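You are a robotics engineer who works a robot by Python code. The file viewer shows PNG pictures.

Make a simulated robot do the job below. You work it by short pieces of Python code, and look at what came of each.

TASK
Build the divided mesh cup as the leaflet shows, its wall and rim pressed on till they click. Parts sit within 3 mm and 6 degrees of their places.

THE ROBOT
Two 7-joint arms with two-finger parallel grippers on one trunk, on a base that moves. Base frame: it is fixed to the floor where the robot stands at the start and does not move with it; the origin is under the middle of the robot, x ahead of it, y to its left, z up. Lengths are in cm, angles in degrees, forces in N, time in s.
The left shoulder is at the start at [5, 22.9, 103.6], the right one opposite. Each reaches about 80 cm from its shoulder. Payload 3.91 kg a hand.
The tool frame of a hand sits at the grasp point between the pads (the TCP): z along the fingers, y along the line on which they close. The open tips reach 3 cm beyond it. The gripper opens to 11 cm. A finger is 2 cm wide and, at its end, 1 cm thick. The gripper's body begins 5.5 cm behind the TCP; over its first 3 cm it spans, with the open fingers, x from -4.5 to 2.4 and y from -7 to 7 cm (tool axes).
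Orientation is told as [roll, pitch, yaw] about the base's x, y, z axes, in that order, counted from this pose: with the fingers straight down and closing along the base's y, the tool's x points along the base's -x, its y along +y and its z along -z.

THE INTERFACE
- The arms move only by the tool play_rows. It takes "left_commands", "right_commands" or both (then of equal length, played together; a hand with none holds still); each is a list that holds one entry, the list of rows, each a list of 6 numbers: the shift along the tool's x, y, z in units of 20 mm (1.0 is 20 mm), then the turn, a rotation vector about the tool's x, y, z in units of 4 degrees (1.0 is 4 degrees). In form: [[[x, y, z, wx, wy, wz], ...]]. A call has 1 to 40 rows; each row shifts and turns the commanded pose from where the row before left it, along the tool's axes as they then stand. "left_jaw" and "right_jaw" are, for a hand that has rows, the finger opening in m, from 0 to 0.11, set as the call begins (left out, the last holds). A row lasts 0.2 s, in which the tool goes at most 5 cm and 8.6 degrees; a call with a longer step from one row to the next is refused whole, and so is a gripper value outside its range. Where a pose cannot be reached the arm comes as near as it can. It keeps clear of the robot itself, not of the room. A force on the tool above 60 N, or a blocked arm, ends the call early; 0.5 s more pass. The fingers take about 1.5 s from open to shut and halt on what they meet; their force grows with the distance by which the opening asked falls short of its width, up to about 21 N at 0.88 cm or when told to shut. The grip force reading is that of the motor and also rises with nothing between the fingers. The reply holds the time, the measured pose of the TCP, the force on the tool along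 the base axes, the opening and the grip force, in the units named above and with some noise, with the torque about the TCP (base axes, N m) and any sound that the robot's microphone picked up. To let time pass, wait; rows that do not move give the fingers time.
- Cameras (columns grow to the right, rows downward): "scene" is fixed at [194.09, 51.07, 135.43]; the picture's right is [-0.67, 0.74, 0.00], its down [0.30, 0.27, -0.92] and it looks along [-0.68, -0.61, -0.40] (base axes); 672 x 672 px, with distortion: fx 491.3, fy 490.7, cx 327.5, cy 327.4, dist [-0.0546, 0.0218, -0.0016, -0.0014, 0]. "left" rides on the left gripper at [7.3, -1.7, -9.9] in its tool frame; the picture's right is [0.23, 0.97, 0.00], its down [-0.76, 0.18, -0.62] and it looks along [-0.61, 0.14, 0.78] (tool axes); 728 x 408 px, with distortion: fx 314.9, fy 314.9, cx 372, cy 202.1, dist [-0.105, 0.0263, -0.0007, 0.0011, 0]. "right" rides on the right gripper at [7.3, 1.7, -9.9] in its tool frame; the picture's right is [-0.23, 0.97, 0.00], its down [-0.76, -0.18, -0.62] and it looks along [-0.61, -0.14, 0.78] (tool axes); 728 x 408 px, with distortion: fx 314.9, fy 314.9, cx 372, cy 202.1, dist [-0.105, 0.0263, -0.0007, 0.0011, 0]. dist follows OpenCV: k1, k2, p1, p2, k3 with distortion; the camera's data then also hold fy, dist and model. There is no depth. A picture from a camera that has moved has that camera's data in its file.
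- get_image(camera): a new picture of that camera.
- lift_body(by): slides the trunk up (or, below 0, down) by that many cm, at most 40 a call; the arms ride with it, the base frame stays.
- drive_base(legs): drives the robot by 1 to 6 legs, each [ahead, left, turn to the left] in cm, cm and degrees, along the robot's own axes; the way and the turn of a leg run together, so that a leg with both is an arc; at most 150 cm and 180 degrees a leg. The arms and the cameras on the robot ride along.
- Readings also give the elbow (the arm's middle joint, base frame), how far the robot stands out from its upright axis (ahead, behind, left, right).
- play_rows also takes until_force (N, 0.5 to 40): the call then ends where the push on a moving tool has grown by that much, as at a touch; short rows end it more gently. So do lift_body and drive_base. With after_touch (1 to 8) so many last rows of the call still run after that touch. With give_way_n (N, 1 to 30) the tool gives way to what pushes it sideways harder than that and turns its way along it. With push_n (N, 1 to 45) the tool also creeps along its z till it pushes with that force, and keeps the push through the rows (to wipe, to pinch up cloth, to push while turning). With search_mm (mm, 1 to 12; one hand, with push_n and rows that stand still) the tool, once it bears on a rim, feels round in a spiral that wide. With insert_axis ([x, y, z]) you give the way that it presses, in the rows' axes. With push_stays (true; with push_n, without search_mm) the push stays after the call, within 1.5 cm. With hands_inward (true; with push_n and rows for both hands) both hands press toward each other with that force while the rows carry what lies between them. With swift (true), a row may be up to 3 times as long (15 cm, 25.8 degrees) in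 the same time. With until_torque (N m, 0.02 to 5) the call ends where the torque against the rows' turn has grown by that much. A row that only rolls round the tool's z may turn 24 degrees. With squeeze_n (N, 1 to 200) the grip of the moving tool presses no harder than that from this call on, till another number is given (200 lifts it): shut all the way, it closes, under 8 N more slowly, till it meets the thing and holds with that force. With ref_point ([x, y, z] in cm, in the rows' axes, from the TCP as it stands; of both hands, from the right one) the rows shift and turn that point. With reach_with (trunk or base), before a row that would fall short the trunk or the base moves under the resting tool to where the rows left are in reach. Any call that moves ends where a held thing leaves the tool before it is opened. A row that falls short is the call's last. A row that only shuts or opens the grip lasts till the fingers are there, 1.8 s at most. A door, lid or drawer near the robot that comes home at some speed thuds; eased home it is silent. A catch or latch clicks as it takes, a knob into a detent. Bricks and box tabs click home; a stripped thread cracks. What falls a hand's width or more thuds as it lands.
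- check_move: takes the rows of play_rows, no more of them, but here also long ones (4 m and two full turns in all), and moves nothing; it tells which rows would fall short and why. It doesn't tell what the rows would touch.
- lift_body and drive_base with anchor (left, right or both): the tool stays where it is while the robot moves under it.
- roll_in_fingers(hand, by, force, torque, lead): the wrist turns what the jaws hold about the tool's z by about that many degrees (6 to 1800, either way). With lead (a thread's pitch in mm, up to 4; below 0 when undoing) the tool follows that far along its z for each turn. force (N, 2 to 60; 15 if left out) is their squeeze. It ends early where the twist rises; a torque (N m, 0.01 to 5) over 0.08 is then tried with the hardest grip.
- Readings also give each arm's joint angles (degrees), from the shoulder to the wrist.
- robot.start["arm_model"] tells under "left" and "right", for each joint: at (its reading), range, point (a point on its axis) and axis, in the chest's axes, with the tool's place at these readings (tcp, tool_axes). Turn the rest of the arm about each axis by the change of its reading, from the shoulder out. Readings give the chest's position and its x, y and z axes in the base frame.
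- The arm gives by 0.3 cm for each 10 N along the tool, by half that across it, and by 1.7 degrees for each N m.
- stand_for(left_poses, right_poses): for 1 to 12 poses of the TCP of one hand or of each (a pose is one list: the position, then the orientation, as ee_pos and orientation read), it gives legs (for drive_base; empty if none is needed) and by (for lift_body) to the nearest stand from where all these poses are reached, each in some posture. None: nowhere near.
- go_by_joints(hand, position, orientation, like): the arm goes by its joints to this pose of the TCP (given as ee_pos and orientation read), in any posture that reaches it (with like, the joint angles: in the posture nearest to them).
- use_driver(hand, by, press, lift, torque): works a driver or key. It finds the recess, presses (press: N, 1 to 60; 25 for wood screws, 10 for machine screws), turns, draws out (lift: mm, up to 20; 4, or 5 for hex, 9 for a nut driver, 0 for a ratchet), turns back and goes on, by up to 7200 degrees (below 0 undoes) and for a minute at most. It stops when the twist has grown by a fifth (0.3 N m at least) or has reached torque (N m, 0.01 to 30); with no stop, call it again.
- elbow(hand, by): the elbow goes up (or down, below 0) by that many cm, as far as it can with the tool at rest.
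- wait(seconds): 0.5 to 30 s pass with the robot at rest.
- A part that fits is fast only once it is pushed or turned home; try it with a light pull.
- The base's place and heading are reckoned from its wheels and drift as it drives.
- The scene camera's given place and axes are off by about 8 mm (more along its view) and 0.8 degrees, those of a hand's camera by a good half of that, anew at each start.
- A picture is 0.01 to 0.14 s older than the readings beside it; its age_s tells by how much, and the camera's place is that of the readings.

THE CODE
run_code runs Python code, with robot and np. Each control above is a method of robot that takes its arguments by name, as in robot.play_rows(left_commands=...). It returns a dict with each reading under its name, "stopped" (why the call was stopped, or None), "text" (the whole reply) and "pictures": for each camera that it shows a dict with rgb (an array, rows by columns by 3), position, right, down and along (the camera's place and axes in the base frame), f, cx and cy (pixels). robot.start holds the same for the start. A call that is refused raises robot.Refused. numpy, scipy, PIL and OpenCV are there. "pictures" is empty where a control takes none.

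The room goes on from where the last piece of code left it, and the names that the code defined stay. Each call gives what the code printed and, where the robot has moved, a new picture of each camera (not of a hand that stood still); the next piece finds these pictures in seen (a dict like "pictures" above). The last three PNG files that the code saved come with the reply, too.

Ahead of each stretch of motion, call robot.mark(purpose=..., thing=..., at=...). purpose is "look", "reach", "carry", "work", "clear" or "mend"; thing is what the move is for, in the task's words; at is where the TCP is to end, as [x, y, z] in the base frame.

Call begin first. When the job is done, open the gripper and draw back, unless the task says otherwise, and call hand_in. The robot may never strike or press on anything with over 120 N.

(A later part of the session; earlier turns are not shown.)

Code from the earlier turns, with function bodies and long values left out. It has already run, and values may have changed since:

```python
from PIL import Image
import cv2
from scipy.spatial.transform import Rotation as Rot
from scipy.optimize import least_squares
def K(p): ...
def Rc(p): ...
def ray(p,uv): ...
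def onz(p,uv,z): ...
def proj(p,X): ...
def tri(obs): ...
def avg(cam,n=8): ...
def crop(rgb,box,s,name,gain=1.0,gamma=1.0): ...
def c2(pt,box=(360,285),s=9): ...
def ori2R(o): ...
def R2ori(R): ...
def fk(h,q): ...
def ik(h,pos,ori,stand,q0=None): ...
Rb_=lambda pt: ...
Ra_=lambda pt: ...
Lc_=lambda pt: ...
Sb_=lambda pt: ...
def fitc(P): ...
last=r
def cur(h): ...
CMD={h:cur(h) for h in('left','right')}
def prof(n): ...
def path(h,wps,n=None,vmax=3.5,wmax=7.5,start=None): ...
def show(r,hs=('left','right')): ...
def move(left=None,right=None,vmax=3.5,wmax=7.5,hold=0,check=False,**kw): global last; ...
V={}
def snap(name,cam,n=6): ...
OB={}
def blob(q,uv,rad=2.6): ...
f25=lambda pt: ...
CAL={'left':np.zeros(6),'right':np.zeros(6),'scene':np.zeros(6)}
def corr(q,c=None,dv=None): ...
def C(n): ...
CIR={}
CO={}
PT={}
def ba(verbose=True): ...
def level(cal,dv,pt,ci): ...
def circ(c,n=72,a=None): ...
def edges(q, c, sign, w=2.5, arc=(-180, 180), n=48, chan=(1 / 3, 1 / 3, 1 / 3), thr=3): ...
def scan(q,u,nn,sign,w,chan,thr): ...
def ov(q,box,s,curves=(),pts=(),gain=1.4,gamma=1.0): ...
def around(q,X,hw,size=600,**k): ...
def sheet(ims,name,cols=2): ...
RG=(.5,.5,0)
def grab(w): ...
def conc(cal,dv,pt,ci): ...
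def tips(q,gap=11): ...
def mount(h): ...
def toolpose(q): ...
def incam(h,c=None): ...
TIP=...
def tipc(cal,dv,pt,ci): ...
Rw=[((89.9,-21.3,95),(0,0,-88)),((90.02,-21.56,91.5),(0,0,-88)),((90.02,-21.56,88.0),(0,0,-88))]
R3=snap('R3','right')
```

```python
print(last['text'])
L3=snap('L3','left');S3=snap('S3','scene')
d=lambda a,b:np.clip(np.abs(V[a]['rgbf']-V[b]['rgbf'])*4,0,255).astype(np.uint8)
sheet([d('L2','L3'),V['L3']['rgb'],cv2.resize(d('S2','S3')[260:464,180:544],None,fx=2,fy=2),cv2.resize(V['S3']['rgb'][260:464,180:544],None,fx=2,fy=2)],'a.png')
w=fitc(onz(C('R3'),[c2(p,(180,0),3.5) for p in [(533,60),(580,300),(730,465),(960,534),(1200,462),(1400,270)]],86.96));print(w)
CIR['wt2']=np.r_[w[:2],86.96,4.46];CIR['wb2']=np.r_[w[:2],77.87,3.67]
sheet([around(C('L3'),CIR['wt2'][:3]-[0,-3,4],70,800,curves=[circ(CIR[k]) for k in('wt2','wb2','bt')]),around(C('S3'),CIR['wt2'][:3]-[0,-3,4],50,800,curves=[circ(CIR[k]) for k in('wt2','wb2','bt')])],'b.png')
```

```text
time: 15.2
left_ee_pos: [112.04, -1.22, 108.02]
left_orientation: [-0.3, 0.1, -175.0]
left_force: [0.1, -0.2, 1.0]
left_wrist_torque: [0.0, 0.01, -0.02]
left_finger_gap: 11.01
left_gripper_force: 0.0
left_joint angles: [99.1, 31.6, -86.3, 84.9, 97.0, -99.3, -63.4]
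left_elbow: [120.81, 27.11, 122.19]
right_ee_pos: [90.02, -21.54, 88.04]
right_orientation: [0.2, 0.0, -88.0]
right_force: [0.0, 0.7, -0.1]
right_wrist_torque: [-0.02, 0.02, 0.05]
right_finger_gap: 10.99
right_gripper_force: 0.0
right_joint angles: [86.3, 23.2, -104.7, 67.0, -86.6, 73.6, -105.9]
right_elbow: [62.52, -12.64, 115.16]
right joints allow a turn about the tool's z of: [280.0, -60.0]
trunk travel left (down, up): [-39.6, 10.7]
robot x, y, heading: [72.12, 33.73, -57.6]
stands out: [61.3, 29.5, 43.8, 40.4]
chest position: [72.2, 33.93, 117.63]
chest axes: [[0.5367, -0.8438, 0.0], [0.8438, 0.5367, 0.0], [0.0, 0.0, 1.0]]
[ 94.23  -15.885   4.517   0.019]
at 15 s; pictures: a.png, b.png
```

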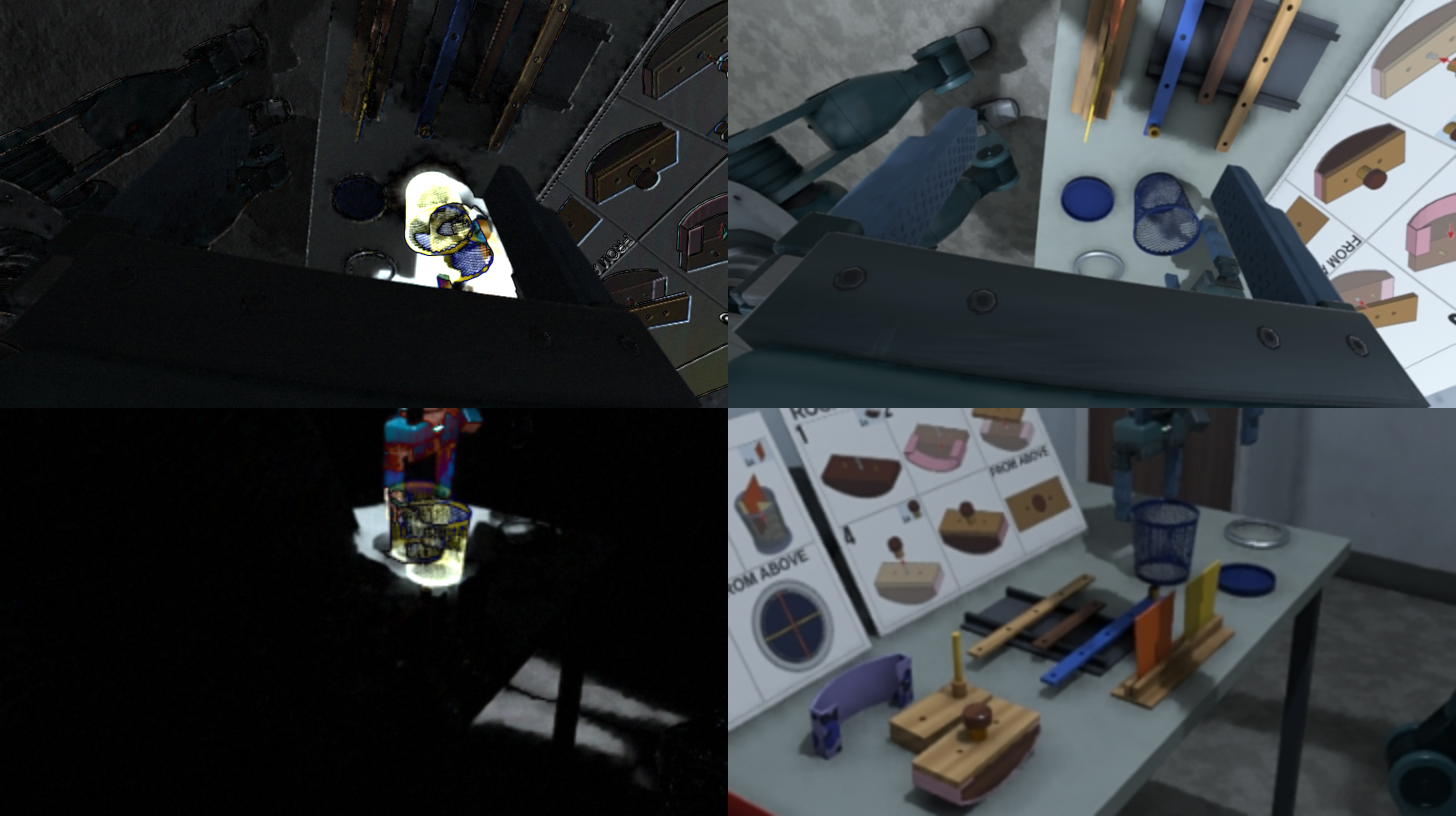

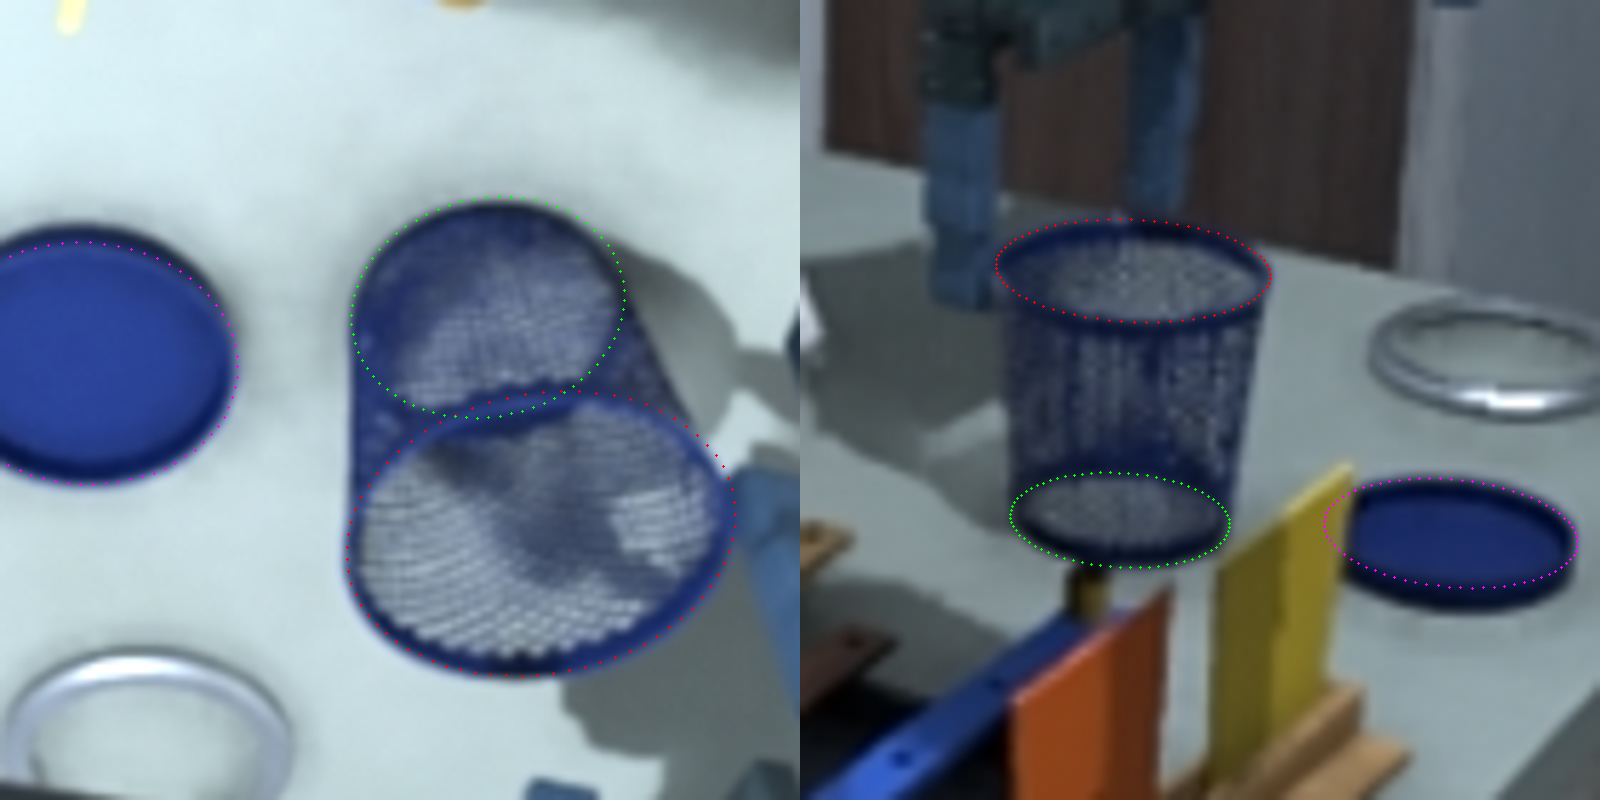

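```python
for n in('L2','L3','R1','R2','R3'): P,Q=toolpose(V[n]);print(n,P,R2ori(Q),'reading-pic',V[n]['P']-P)
def addlm(v,keys,rad=3.5):
    q=C(v)
    for k in keys:
        u=proj(q,PT[k])[0];o=blob(q,u,rad)
        if not np.allclose(o,u): OB[v,k]=o
        else: print('miss',v,k,u)
addlm('L3',['b0','b1','b2','c0','w0','w1','w2','w3'])
OB['R3','w0']=blob(V['R3'],np.array([639.6,59]),9);print(OB['R3','w0'],proj(C('R3'),PT['w0']))
OB['R3','lc']=np.array(c2((719,817),(180,0),3.5))
for it,w in enumerate((4,2)):
    CO['R3','wt2']=edges(C('R3'),CIR['wt2'],1,w,chan=RG,n=90,thr=6)
    CO['L3','wt2']=edges(C('L3'),CIR['wt2'],1,w,(-85,40),chan=RG,n=30)
    CO['L3','wb2']=edges(C('L3'),CIR['wb2'],1,w,(130,250),chan=RG,n=20)
    CO['L3','bt']=edges(C('L3'),CIR['bt'],1,w,(-85,85),chan=RG,n=30)
    CO['L3','bb']=edges(C('L3'),CIR['bb'],1,w,(110,250),chan=RG,n=20)
    EXTRA=[level,conc,tipc,lambda cal,dv,pt,ci:np.r_[(ci['wt2']-ci['wb2'])[:2],(ci['wt2']-ci['wt'])[2:],(ci['wb2']-ci['wb'])[2:]]/.02]
    ba(it==1)
Image.fromarray(ov(C('R3'),(0,0,728,260),2.5,curves=[circ(CIR[k]) for k in('wt2','wb2','ro','ri')],pts=[CO['R3','wt2']])).save('a.png')
```

```text
L2 [111.985  -1.144 108.093] [  -0.253    0.153 -175.103] reading-pic [ 0.065 -0.076 -0.083]
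L3 [111.981  -1.141 108.103] [  -0.212    0.161 -175.024] reading-pic [ 0.059 -0.079 -0.083]
R1 [ 75.254 -14.035 121.74 ] [  0.075  -0.018 -57.698] reading-pic [0.066 0.015 0.14 ]
R2 [ 84.953 -10.923 106.958] [ -0.202  -0.09  -71.832] reading-pic [ 0.027 -0.037  0.052]
R3 [ 90.14  -21.448  88.044] [  0.245   0.15  -87.99 ] reading-pic [-0.12  -0.092 -0.004]
[639.818  58.542] [[637.826  58.396]]
L1 rms 0.2 []
   L1 bt 30 mean/rms px -0.43 0.57
   L1 ri 35 mean/rms px -0.08 0.31
L2 rms 0.19 []
   L2 bb 20 mean/rms px -0.02 0.14
   L2 bt 30 mean/rms px 0.03 0.19
   L2 wb 16 mean/rms px 0.01 0.15
   L2 wt 30 mean/rms px -0.03 0.19
L3 rms 0.08 []
   L3 bb 20 mean/rms px -0.01 0.09
   L3 bt 30 mean/rms px 0.04 0.12
   L3 wb2 20 mean/rms px -0.05 0.11
   L3 wt2 30 mean/rms px -0.03 0.1
R1 rms 0.15 []
   R1 bt 21 mean/rms px 0.03 0.4
   R1 ri 29 mean/rms px 0.06 0.13
   R1 ro 28 mean/rms px 0.06 0.12
   R1 wb 15 mean/rms px -0.07 0.2
   R1 wt 30 mean/rms px -0.22 0.26
R2 rms 0.11 []
   R2 bt 22 mean/rms px 0.22 0.93
   R2 ri 48 mean/rms px -0.03 0.49
   R2 ro 48 mean/rms px -0.04 0.18
   R2 wb 16 mean/rms px 0.09 0.21
   R2 wt 28 mean/rms px 0.12 0.29
R3 rms 0.11 []
   R3 wt2 41 mean/rms px 0.03 0.14
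S1 rms 0.21 []
left [-0.091  0.038  0.99  -0.55   0.231  0.338] sd [0.041 0.037 0.056 0.083 0.089 0.118]
right [-0.225 -0.298 -0.569  0.389 -0.141  0.704] sd [0.039 0.04  0.058 0.101 0.096 0.113]
scene [-0.778 -0.289  0.026  0.431  0.404 -0.557] sd [0.443 0.451 0.373 0.216 0.212 0.181]
bb [89.623 -5.968 77.982  4.101] sd [0.048 0.046 0.101 0.025]
bt [89.629 -5.982 78.93   4.105] sd [0.045 0.045 0.106 0.025]
ri [ 74.517 -12.575  78.936   3.881] sd [0.05  0.069 0.114 0.016]
ro [ 74.518 -12.577  78.936   4.583] sd [0.05  0.069 0.115 0.018]
wb [ 90.047 -21.515  77.98    3.644] sd [0.045 0.058 0.102 0.03 ]
wb2 [ 94.2   -15.86   77.985   3.634] sd [0.042 0.049 0.103 0.033]
wt [ 90.039 -21.522  87.064   4.461] sd [0.044 0.057 0.095 0.026]
wt2 [ 94.208 -15.858  87.07    4.479] sd [0.039 0.046 0.095 0.03 ]
at 15 s; pictures: a.png
```

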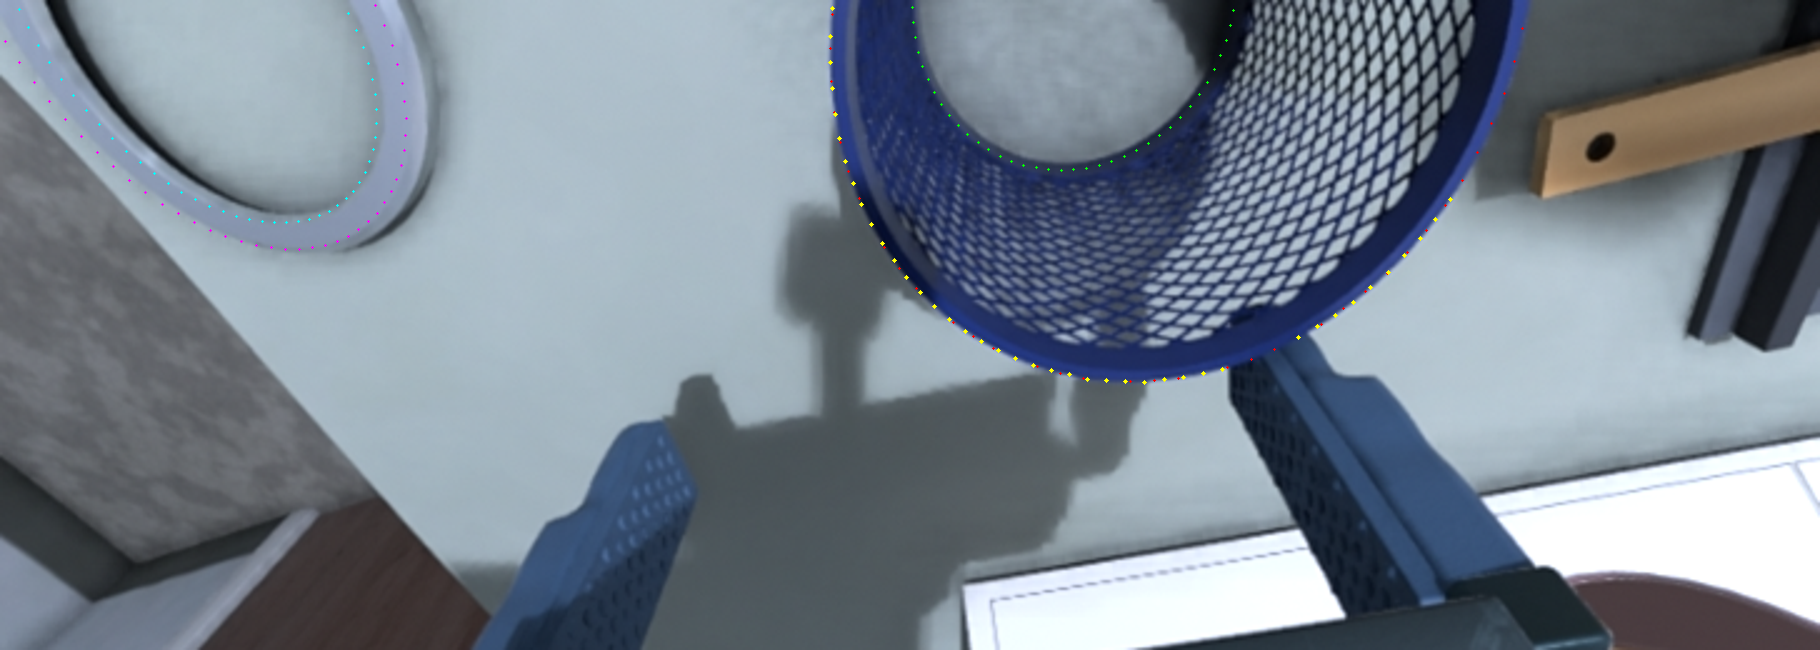

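```python
robot.mark(purpose='mend',thing='mesh wall',at=[94.21,-15.86,91.5])
CMD['right']=toolpose(V['R3'])
o=(0,0,-88)
move(right=[((90.1,-21.8,91.6),o),((91.8,-19.3,93),o),((94.21,-15.86,92),o)],vmax=2.0)
R4=snap('R4','right');print(toolpose(R4)[0],R2ori(toolpose(R4)[1]))
e=edges(C('R4'),CIR['wt2'],1,5,(-100,100),chan=RG,n=60,thr=6);print(len(e),fitc(onz(C('R4'),e,87.07)))
Image.fromarray(ov(C('R4'),(180,0,580,300),3.5,curves=[circ(CIR['wt2']),circ(CIR['wb2'])])).save('a.png')
```

```text
right cmd-meas [0.07 0.26 0.15]
t 17.5 stopped None
right [94.14, -16.12, 91.85] [0.2, 0.1, -88.3] F [-0.5, -0.5, -0.6] T [0.01, -0.01, -0.02] gap 10.99 0.1 [90.0, 18.6, -102.9, 72.9, -86.1, 77.5, -95.2]
   right joints allow a turn about the tool's z of: [270.0, -70.0]
   chest position: [72.21, 33.94, 117.63]
[ 94.186 -16.023  91.948] [  0.137   0.063 -88.419]
60 [ 94.183 -15.962   4.472   0.027]
at 18 s; pictures: scene, right, a.png
```

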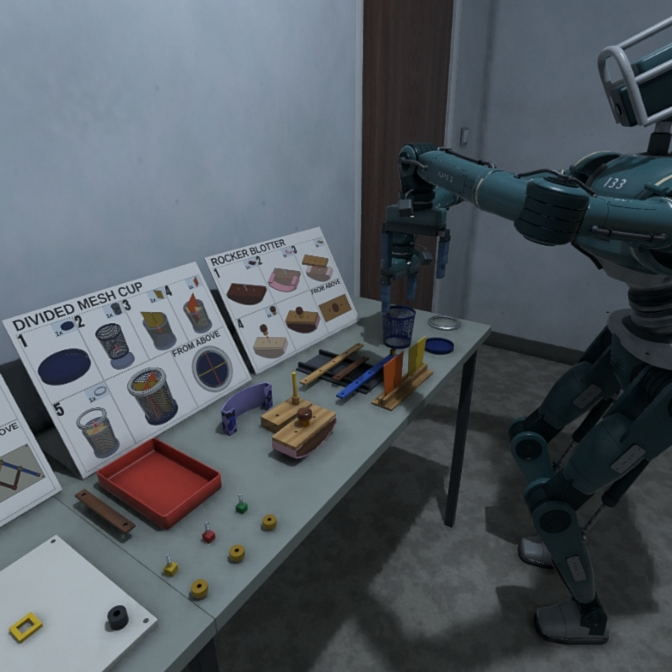

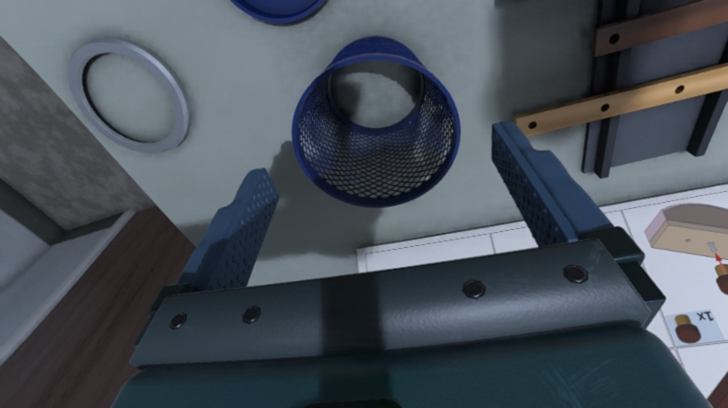

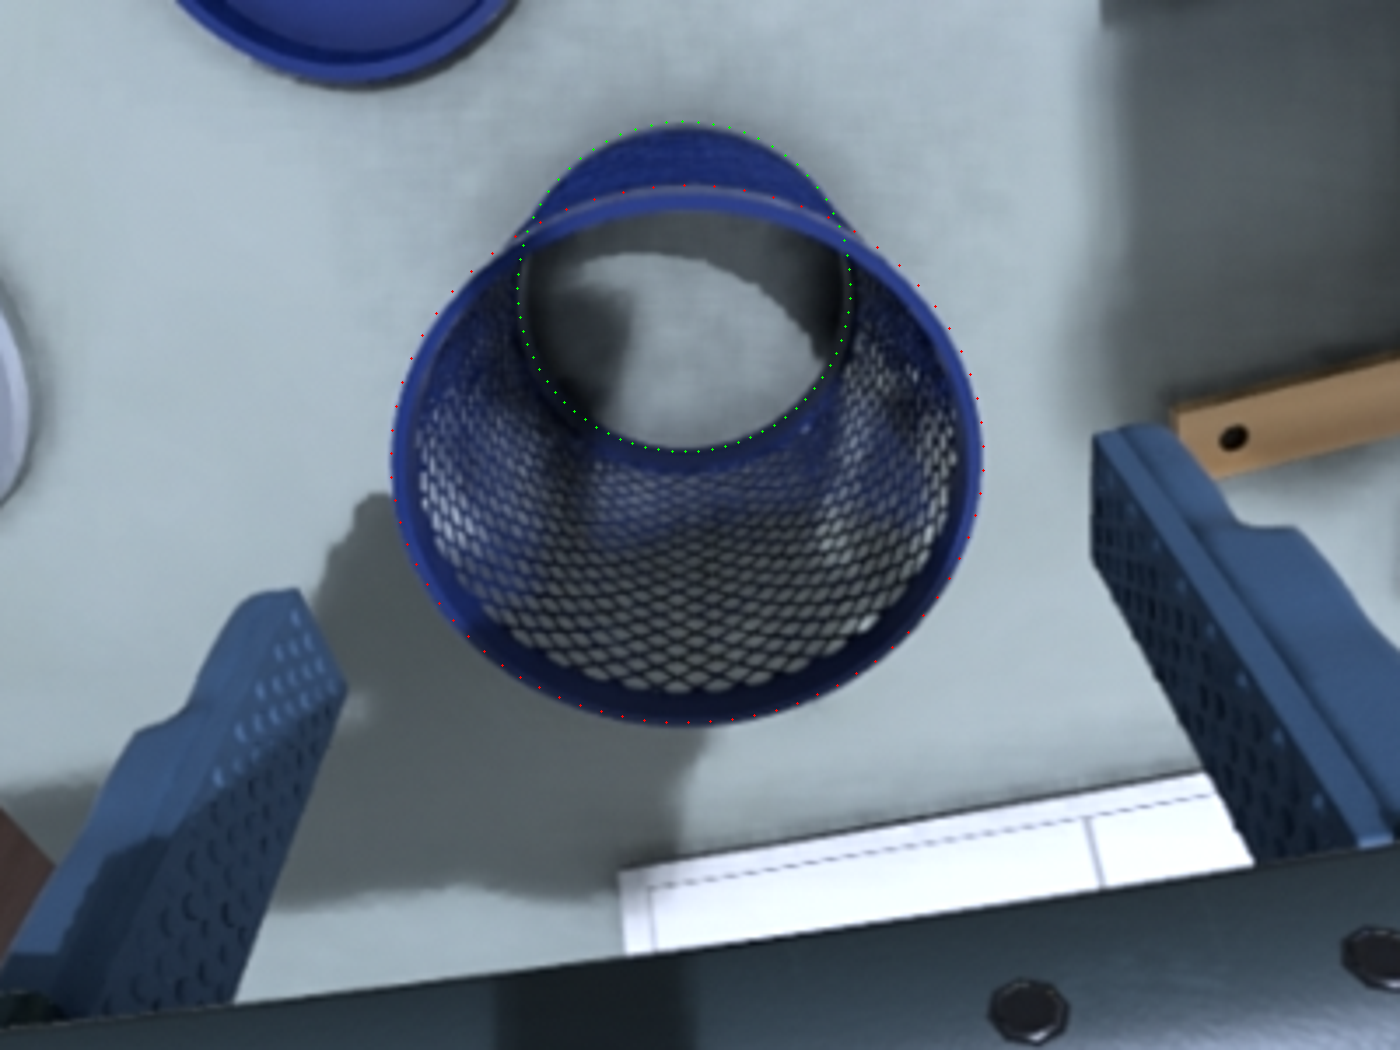

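```python
robot.mark(purpose='reach',thing='mesh wall',at=[94.2,-15.92,88.2])
def rel(h,d,rot=(0,0,0)): return (CMD[h][0]+np.array(d,float),Rot.from_rotvec(np.radians(rot)).as_matrix()@CMD[h][1])
move(right=[rel('right',(0.0,0.08,-3.75))],vmax=1.5)
R5=snap('R5','right');P,Q=toolpose(R5);print(P,R2ori(Q))
e=edges(C('R5'),CIR['wt2'],1,5,(-60,60),chan=RG,n=60,thr=6);w=fitc(onz(C('R5'),e,87.07));print(len(e),w)
def jaw(h,w,n=1,**kw):
    global last
    last=robot.play_rows(**{h+'_commands':[[[0.]*6]*n],h+'_jaw':w},**kw);show(last,[h])
if len(e)>40 and np.linalg.norm(w[:2]-P[:2])<.4: jaw('right',0.0)
R6=snap('R6','right');P,Q=toolpose(R6);print(P,R2ori(Q))
Image.fromarray(ov(C('R6'),(180,0,580,300),3.5,curves=[circ(CIR['wt2']),circ(CIR['wb2'])])).save('a.png')
```

```text
right cmd-meas [0.09 0.01 0.  ]
t 18.7 stopped None
right [94.12, -15.79, 88.25] [0.2, 0.1, -88.3] F [0.7, 0.0, -0.6] T [0.04, 0.01, 0.0] gap 10.99 0.1 [86.3, 17.6, -104.2, 70.8, -88.2, 74.2, -95.7]
   right joints allow a turn about the tool's z of: [270.0, -70.0]
   chest position: [72.21, 33.94, 117.63]
[ 94.115 -15.893  88.165] [  0.219   0.063 -88.382]
60 [ 94.138 -15.806   4.441   0.007]
t 19.9 stopped None
right [94.15, -15.76, 88.24] [-0.2, -0.1, -88.4] F [0.1, 0.1, -0.1] T [0.0, -0.03, 0.02] gap 8.75 20.7 [86.4, 17.3, -104.4, 70.8, -88.4, 74.4, -95.5]
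   left_mean force: [0.2, -0.09, -0.1]
   right_mean force: [0.04, 0.11, 0.15]
   right joints allow a turn about the tool's z of: [270.0, -70.0]
   chest position: [72.2, 33.94, 117.63]
[ 94.284 -15.884  88.259] [ -0.138  -0.269 -88.318]
at 20 s; pictures: scene, right, a.png
```

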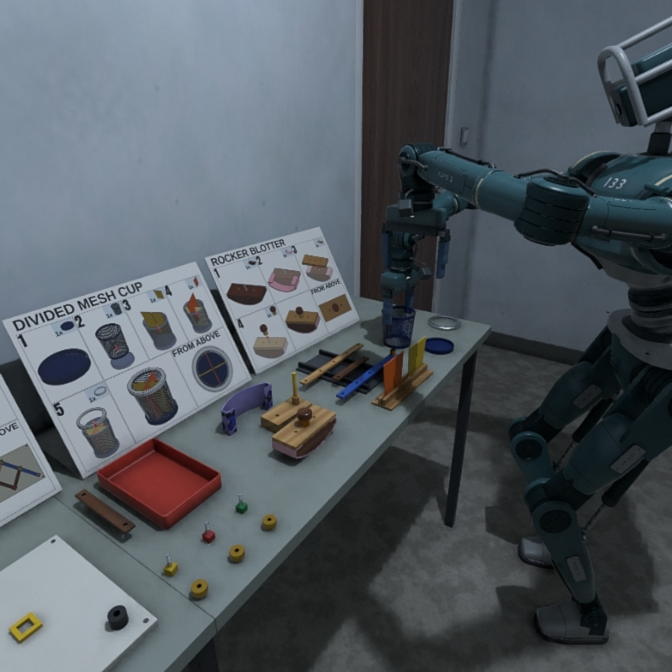

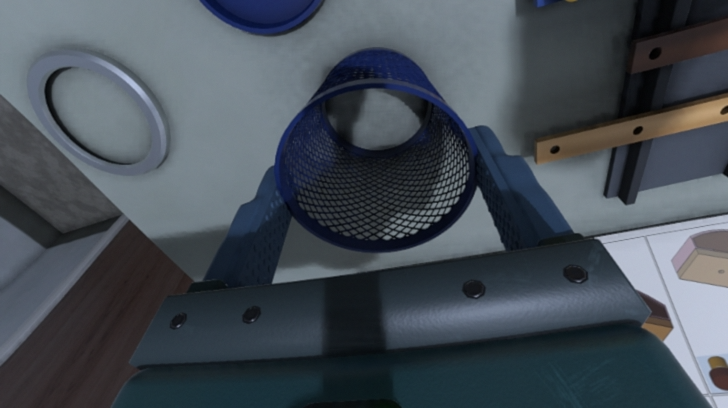

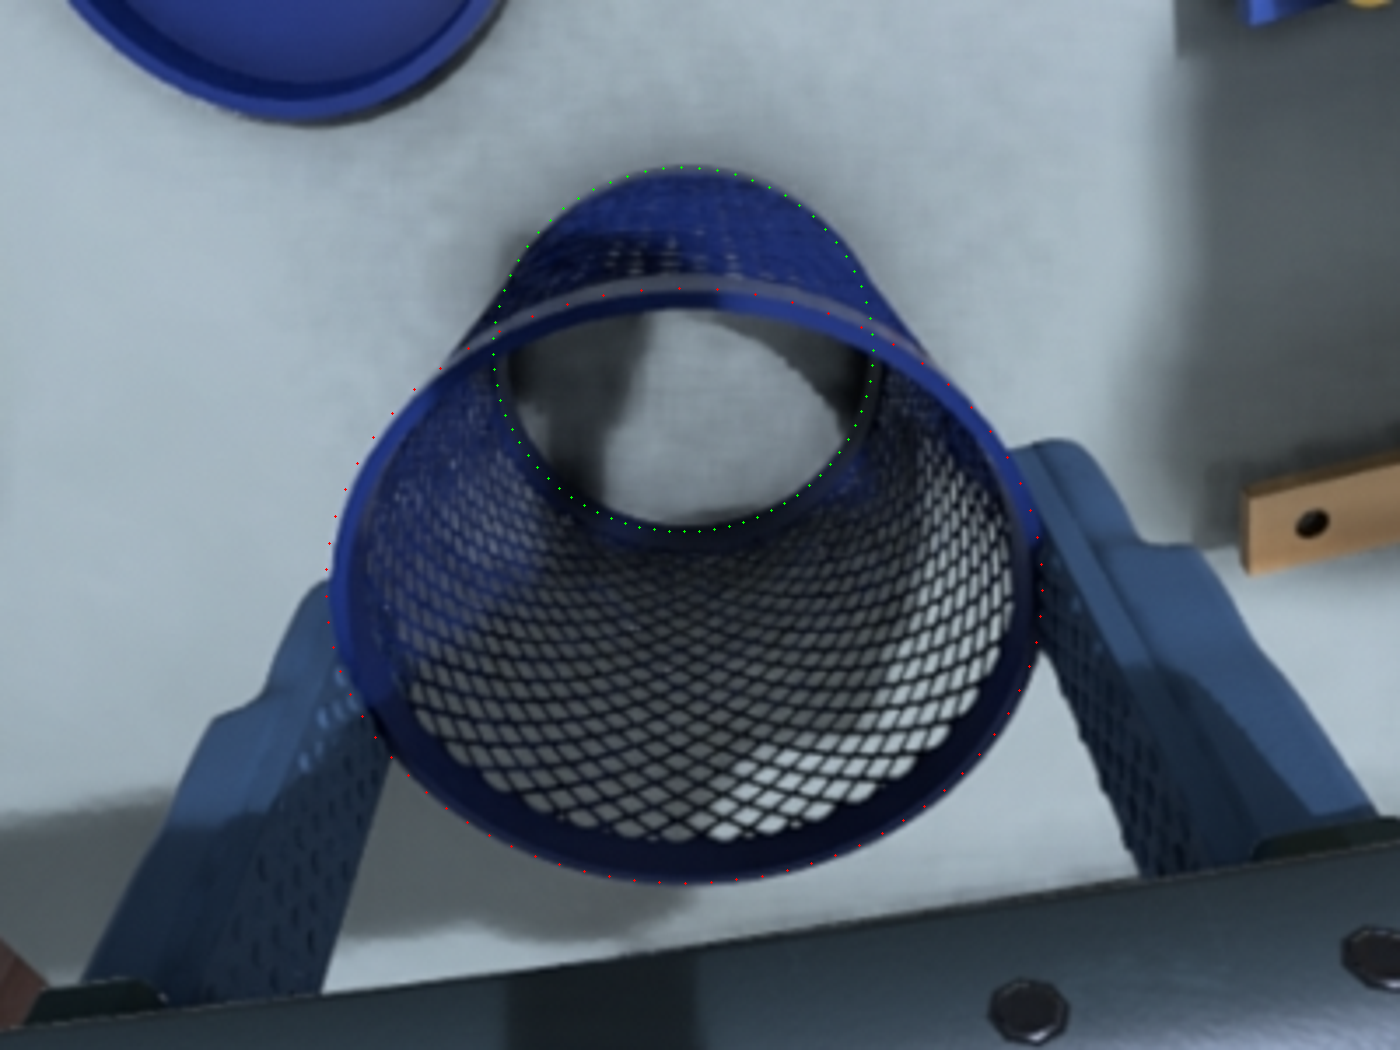

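```python
robot.mark(purpose='carry',thing='mesh wall',at=[89.63,-5.98,89.7])
ZG=CMD['right'][0][2]
move(right=[rel('right',(-0.2,0.4,2.6)),rel('right',(-4.2,9.1,2.9)),rel('right',(-4.56,9.88,1.5))],vmax=2.2)
R7=snap('R7','right');L7=snap('L7','left');S7=snap('S7','scene');P,Q=toolpose(R7);print(P,R2ori(Q))
b=CIR['bt'];wt=np.r_[b[:2],87.07+1.5,4.45];wb=np.r_[b[:2],77.98+1.5,3.64]
Image.fromarray(ov(C('R7'),(260,10,500,270),5,curves=[circ(wt),circ(wb),circ(b)],gain=2)).save('a.png')
sheet([around(C('L7'),wb[:3]+[0,0,2],45,800,curves=[circ(wt),circ(wb),circ(b)]),around(C('S7'),wb[:3]+[0,0,4],32,800,curves=[circ(wt),circ(wb),circ(b)])],'b.png')
```

```text
right cmd-meas [ 0.1  -0.04  0.07]
t 22.4 stopped None
right [89.55, -5.86, 89.68] [-0.2, -0.1, -88.4] F [-0.4, 0.5, -0.4] T [0.0, 0.04, 0.01] gap 8.75 20.5 [90.8, 24.5, -107.3, 100.0, -92.4, 73.4, -73.3]
   right joints allow a turn about the tool's z of: [240.0, -90.0]
   chest position: [72.2, 33.93, 117.63]
[89.679 -5.986 89.661] [ -0.219  -0.113 -88.394]
at 22 s; pictures: scene, right, a.png, b.png
```

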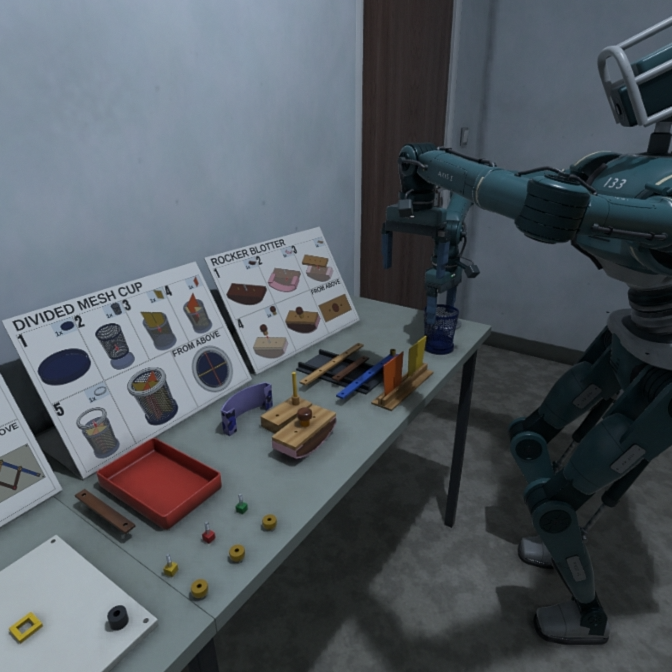

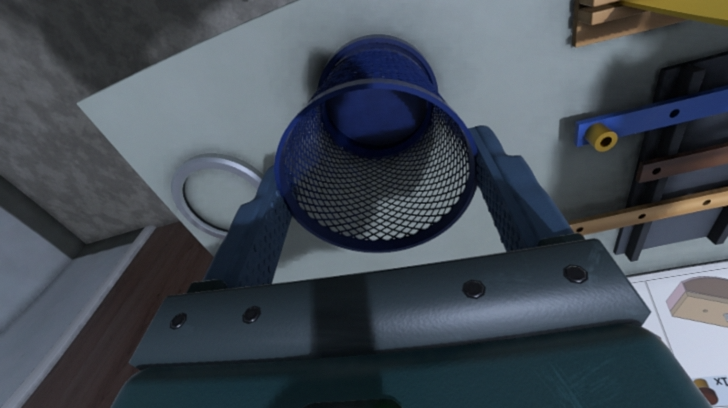

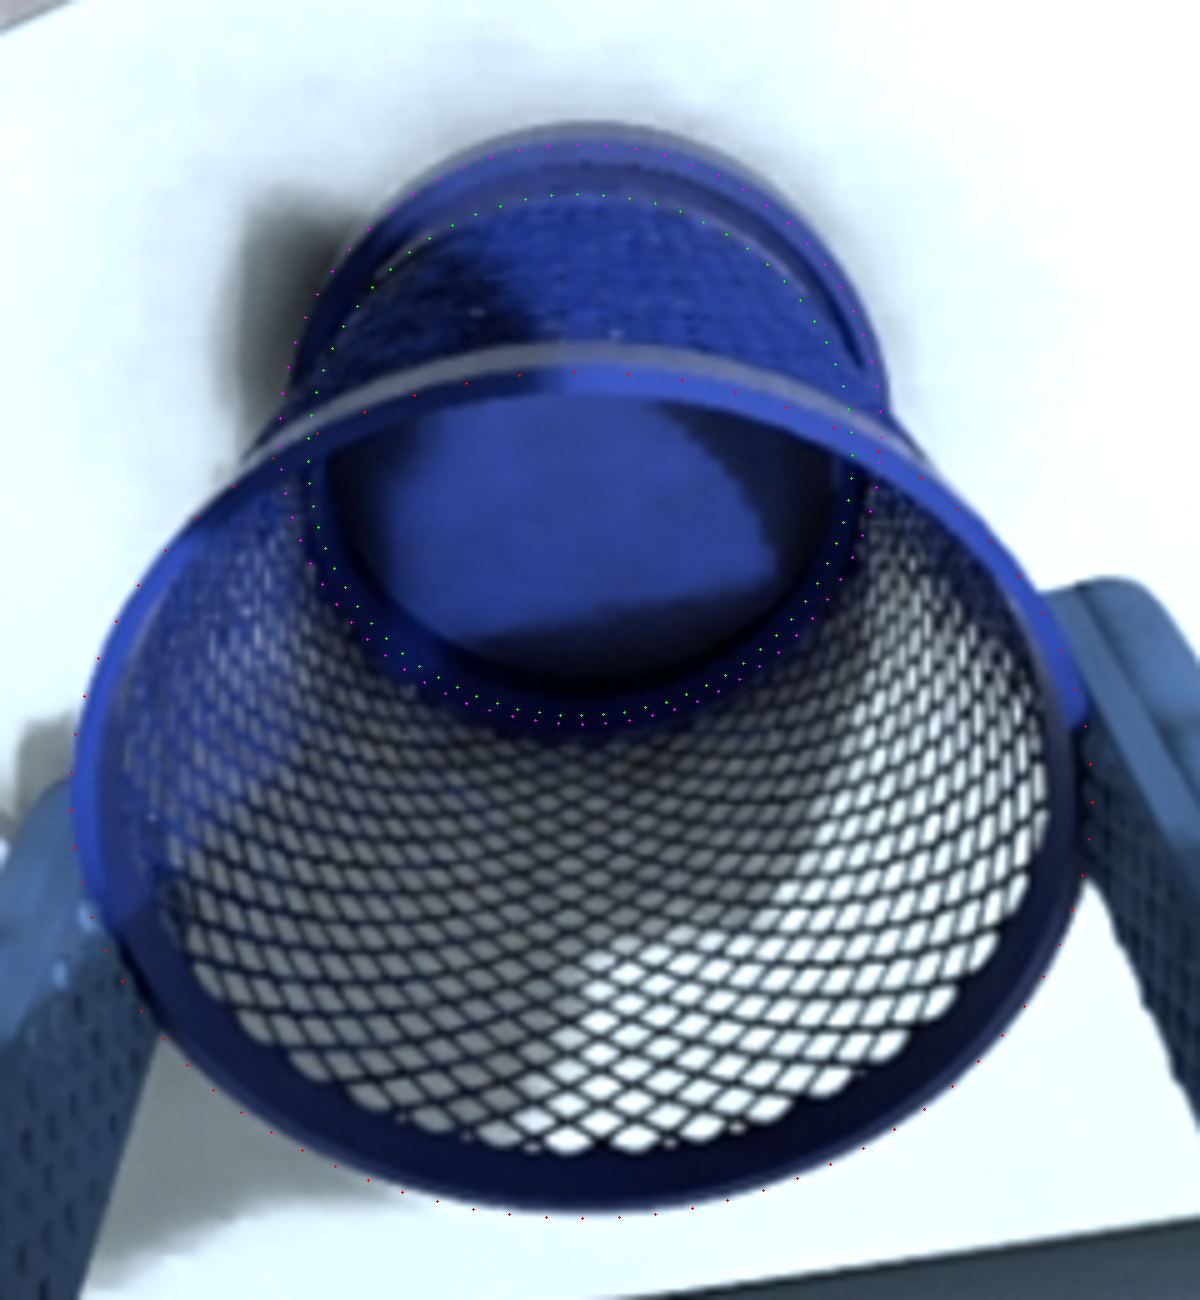

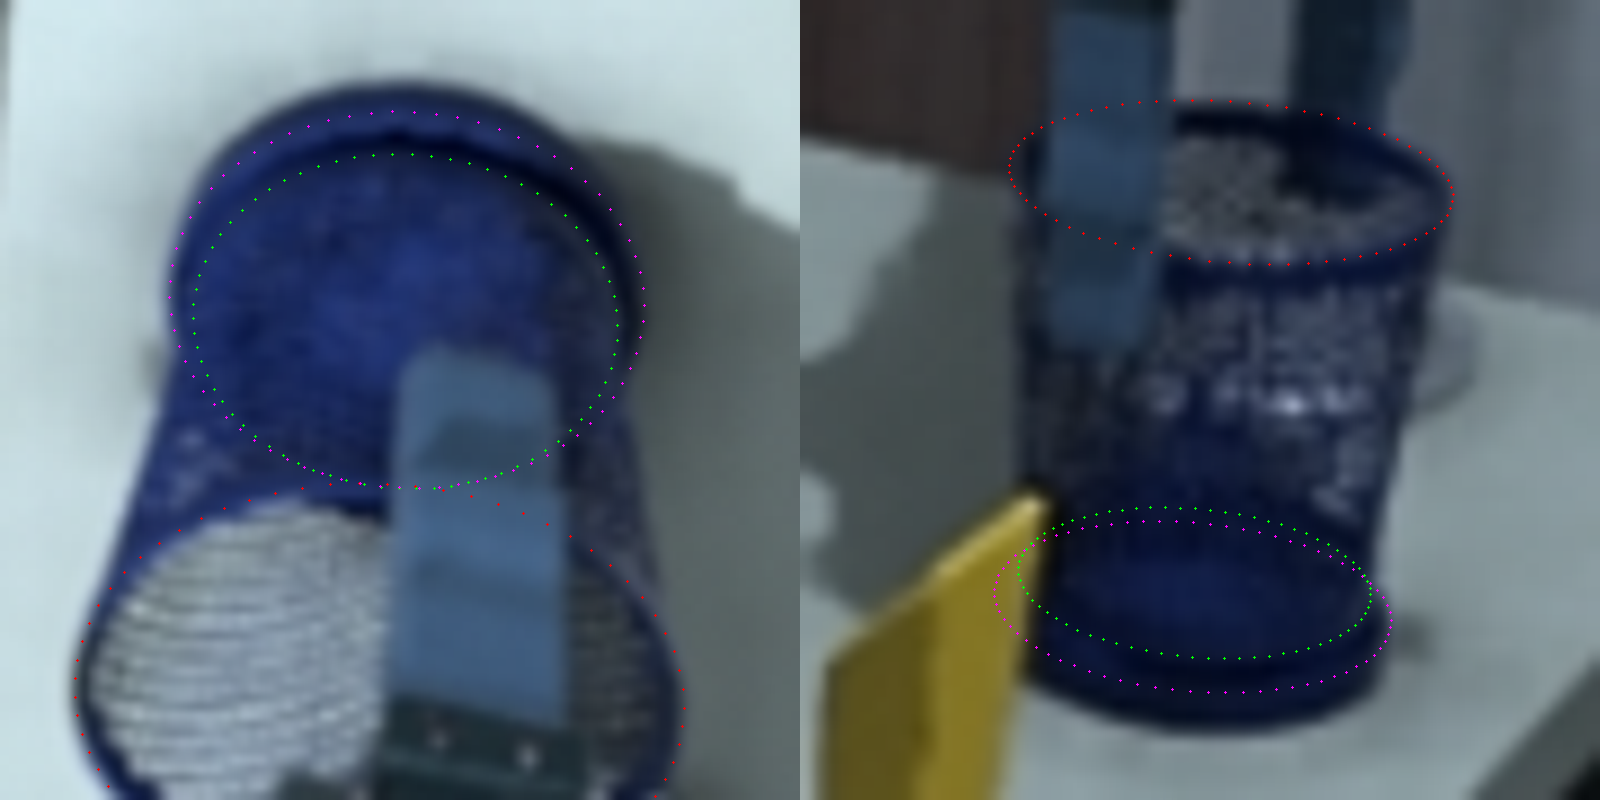

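```python
def fitr(P,r):
    s=least_squares(lambda c:np.linalg.norm(P[:,:2]-c,axis=1)-r,fitc(P)[:2],loss='soft_l1',f_scale=.03);return np.r_[s.x,np.std(s.fun)]
q=C('R7')
e=edges(q,CIR['bb']+[.08,.08,0,0],1,4,(115,245),chan=RG,n=50,thr=6);X=onz(q,e,77.98);print('base R7',len(e),fitc(X),fitr(X,4.1))
e6=edges(C('R6'),CIR['wb2'],1,4,(125,235),chan=RG,n=50,thr=6);X=onz(q,e6,77.98+1.44);print('wall bottom R7',len(e6),fitc(X),fitr(X,3.64))
for v in('R6','R7'):
    e=edges(dict(q,rgbf=V[v]['rgbf']),wt,1,4,(-50,50),chan=RG,n=50,thr=4);X=onz(q,e,88.5);print('wall top',v,len(e),fitc(X),fitr(X,4.44))
q=C('L7')
e=edges(q,CIR['bb'],1,3,(100,260),chan=RG,n=50,thr=5);X=onz(q,e,77.98);print('base L7',len(e),fitc(X),fitr(X,4.1))
e=np.r_[edges(q,wt,1,3,(45,95),chan=RG,n=20,thr=5),edges(q,wt,1,3,(-95,-60),chan=RG,n=20,thr=5)];X=onz(q,e,88.5);print('wall top L7',len(e),fitc(X),fitr(X,4.46))
# lip's inner radius
q=C('R6');e=edges(q,CIR['bt']-[0,0,0,.35],1,4,chan=(0,0,1),n=120,thr=4);X=onz(q,e,78.93);print('lip in',len(e),fitc(X))
e2=edges(q,CIR['bt'],1,4,chan=(.5,.5,-1),n=120,thr=4);X2=onz(q,e2,78.93);c=fitr(X2,4.1);print('lip out',len(e2),fitc(X2),c,np.median(np.linalg.norm(X[:,:2]-c[:2],axis=1)))
Image.fromarray(ov(V['R6'],(190,0,450,110),6,gain=1.8,pts=[e,e2,e6])).save('a.png')
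```

```text
base R7 50 [89.776 -5.849  4.035  0.035] [89.758 -5.916  0.037]
wall bottom R7 50 [89.671 -5.976  3.672  0.036] [89.678 -5.935  0.036]
wall top R6 50 [89.656 -5.992  4.457  0.004] [89.652 -6.012  0.005]
wall top R7 50 [89.661 -5.974  4.471  0.005] [89.655 -6.008  0.006]
base L7 49 [89.847 -5.835  3.887  0.135] [89.596 -5.931  0.152]
wall top L7 37 [89.603 -5.948  4.472  0.033] [89.554 -5.961  0.035]
lip in 30 [89.717 -5.993  3.872  0.006]
lip out 33 [89.739 -6.001  4.139  0.006] [89.73  -6.043  0.008] 3.8265514832118495
at 22 s; pictures: a.png
```

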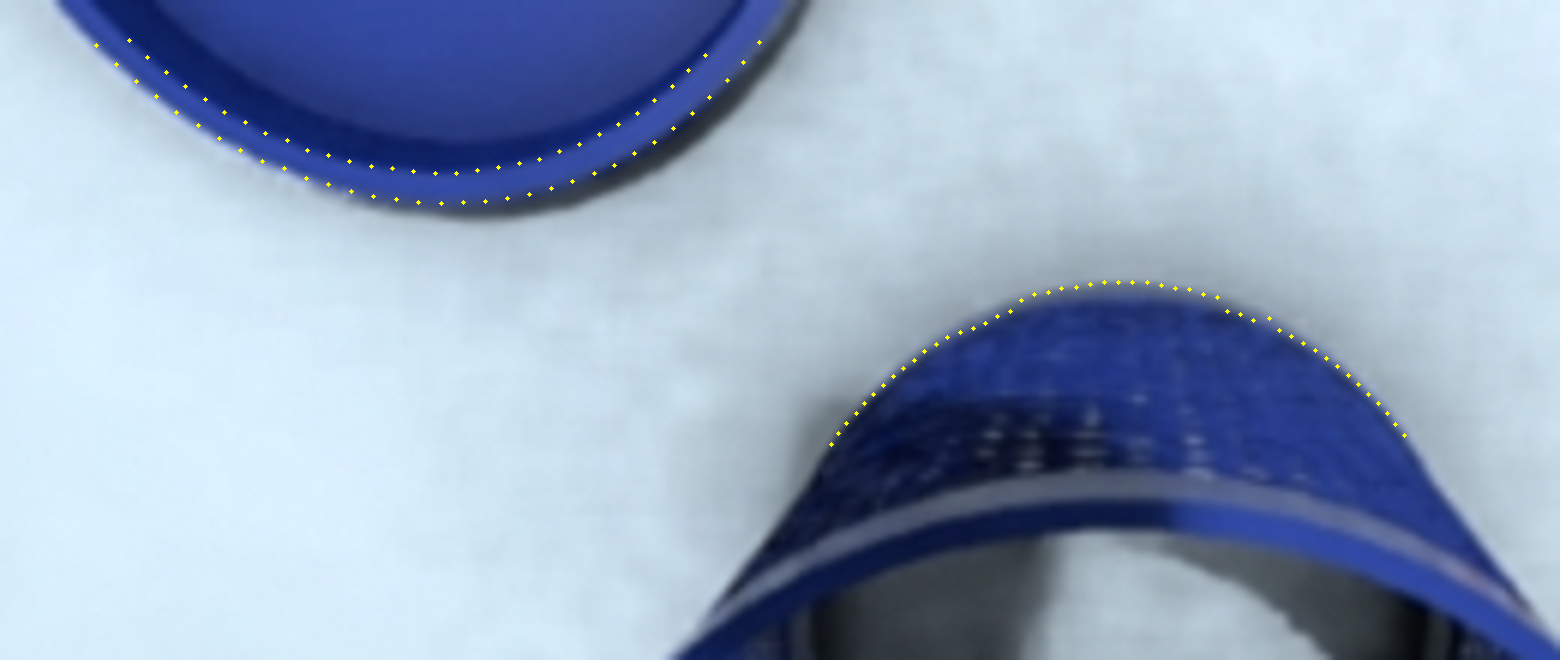

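```python
robot.mark(purpose='work',thing='mesh wall',at=[89.65,-5.95,88.4])
move(right=[rel('right',(0.07,0.0,-0.3)),rel('right',(0.07,0.0,-1.6))],vmax=0.2,until_force=6)
R8=snap('R8','right');L8=snap('L8','left');print(toolpose(R8)[0])
sheet([ov(C('R8'),(260,10,500,270),3.3,gain=2),around(C('L8'),wb[:3]+[0,0,2],45,800)],'a.png')
```

```text
right cmd-meas [0. 0. 0.]
t 25.1 stopped stopped in row 11 (right hand): the force on the tool changed by as much as was asked; the commanded pose now lies on the row's line, as far along as the tool got
right [89.81, -6.09, 88.59] [-0.2, -0.1, -88.4] F [1.1, 1.0, 1.4] T [-0.01, 0.02, -0.01] gap 8.75 20.8 [89.6, 24.0, -107.8, 99.1, -93.5, 72.6, -73.4]
   right joints allow a turn about the tool's z of: [250.0, -90.0]
   chest position: [72.15, 34.06, 117.61]
   heard: snap
   stopped in row 11 (right hand): the force on the tool changed by as much as was asked; the commanded pose now lies on the row's line, as far along as the tool got
[89.652 -6.029 88.586]
at 25 s; pictures: scene, right, a.png
```

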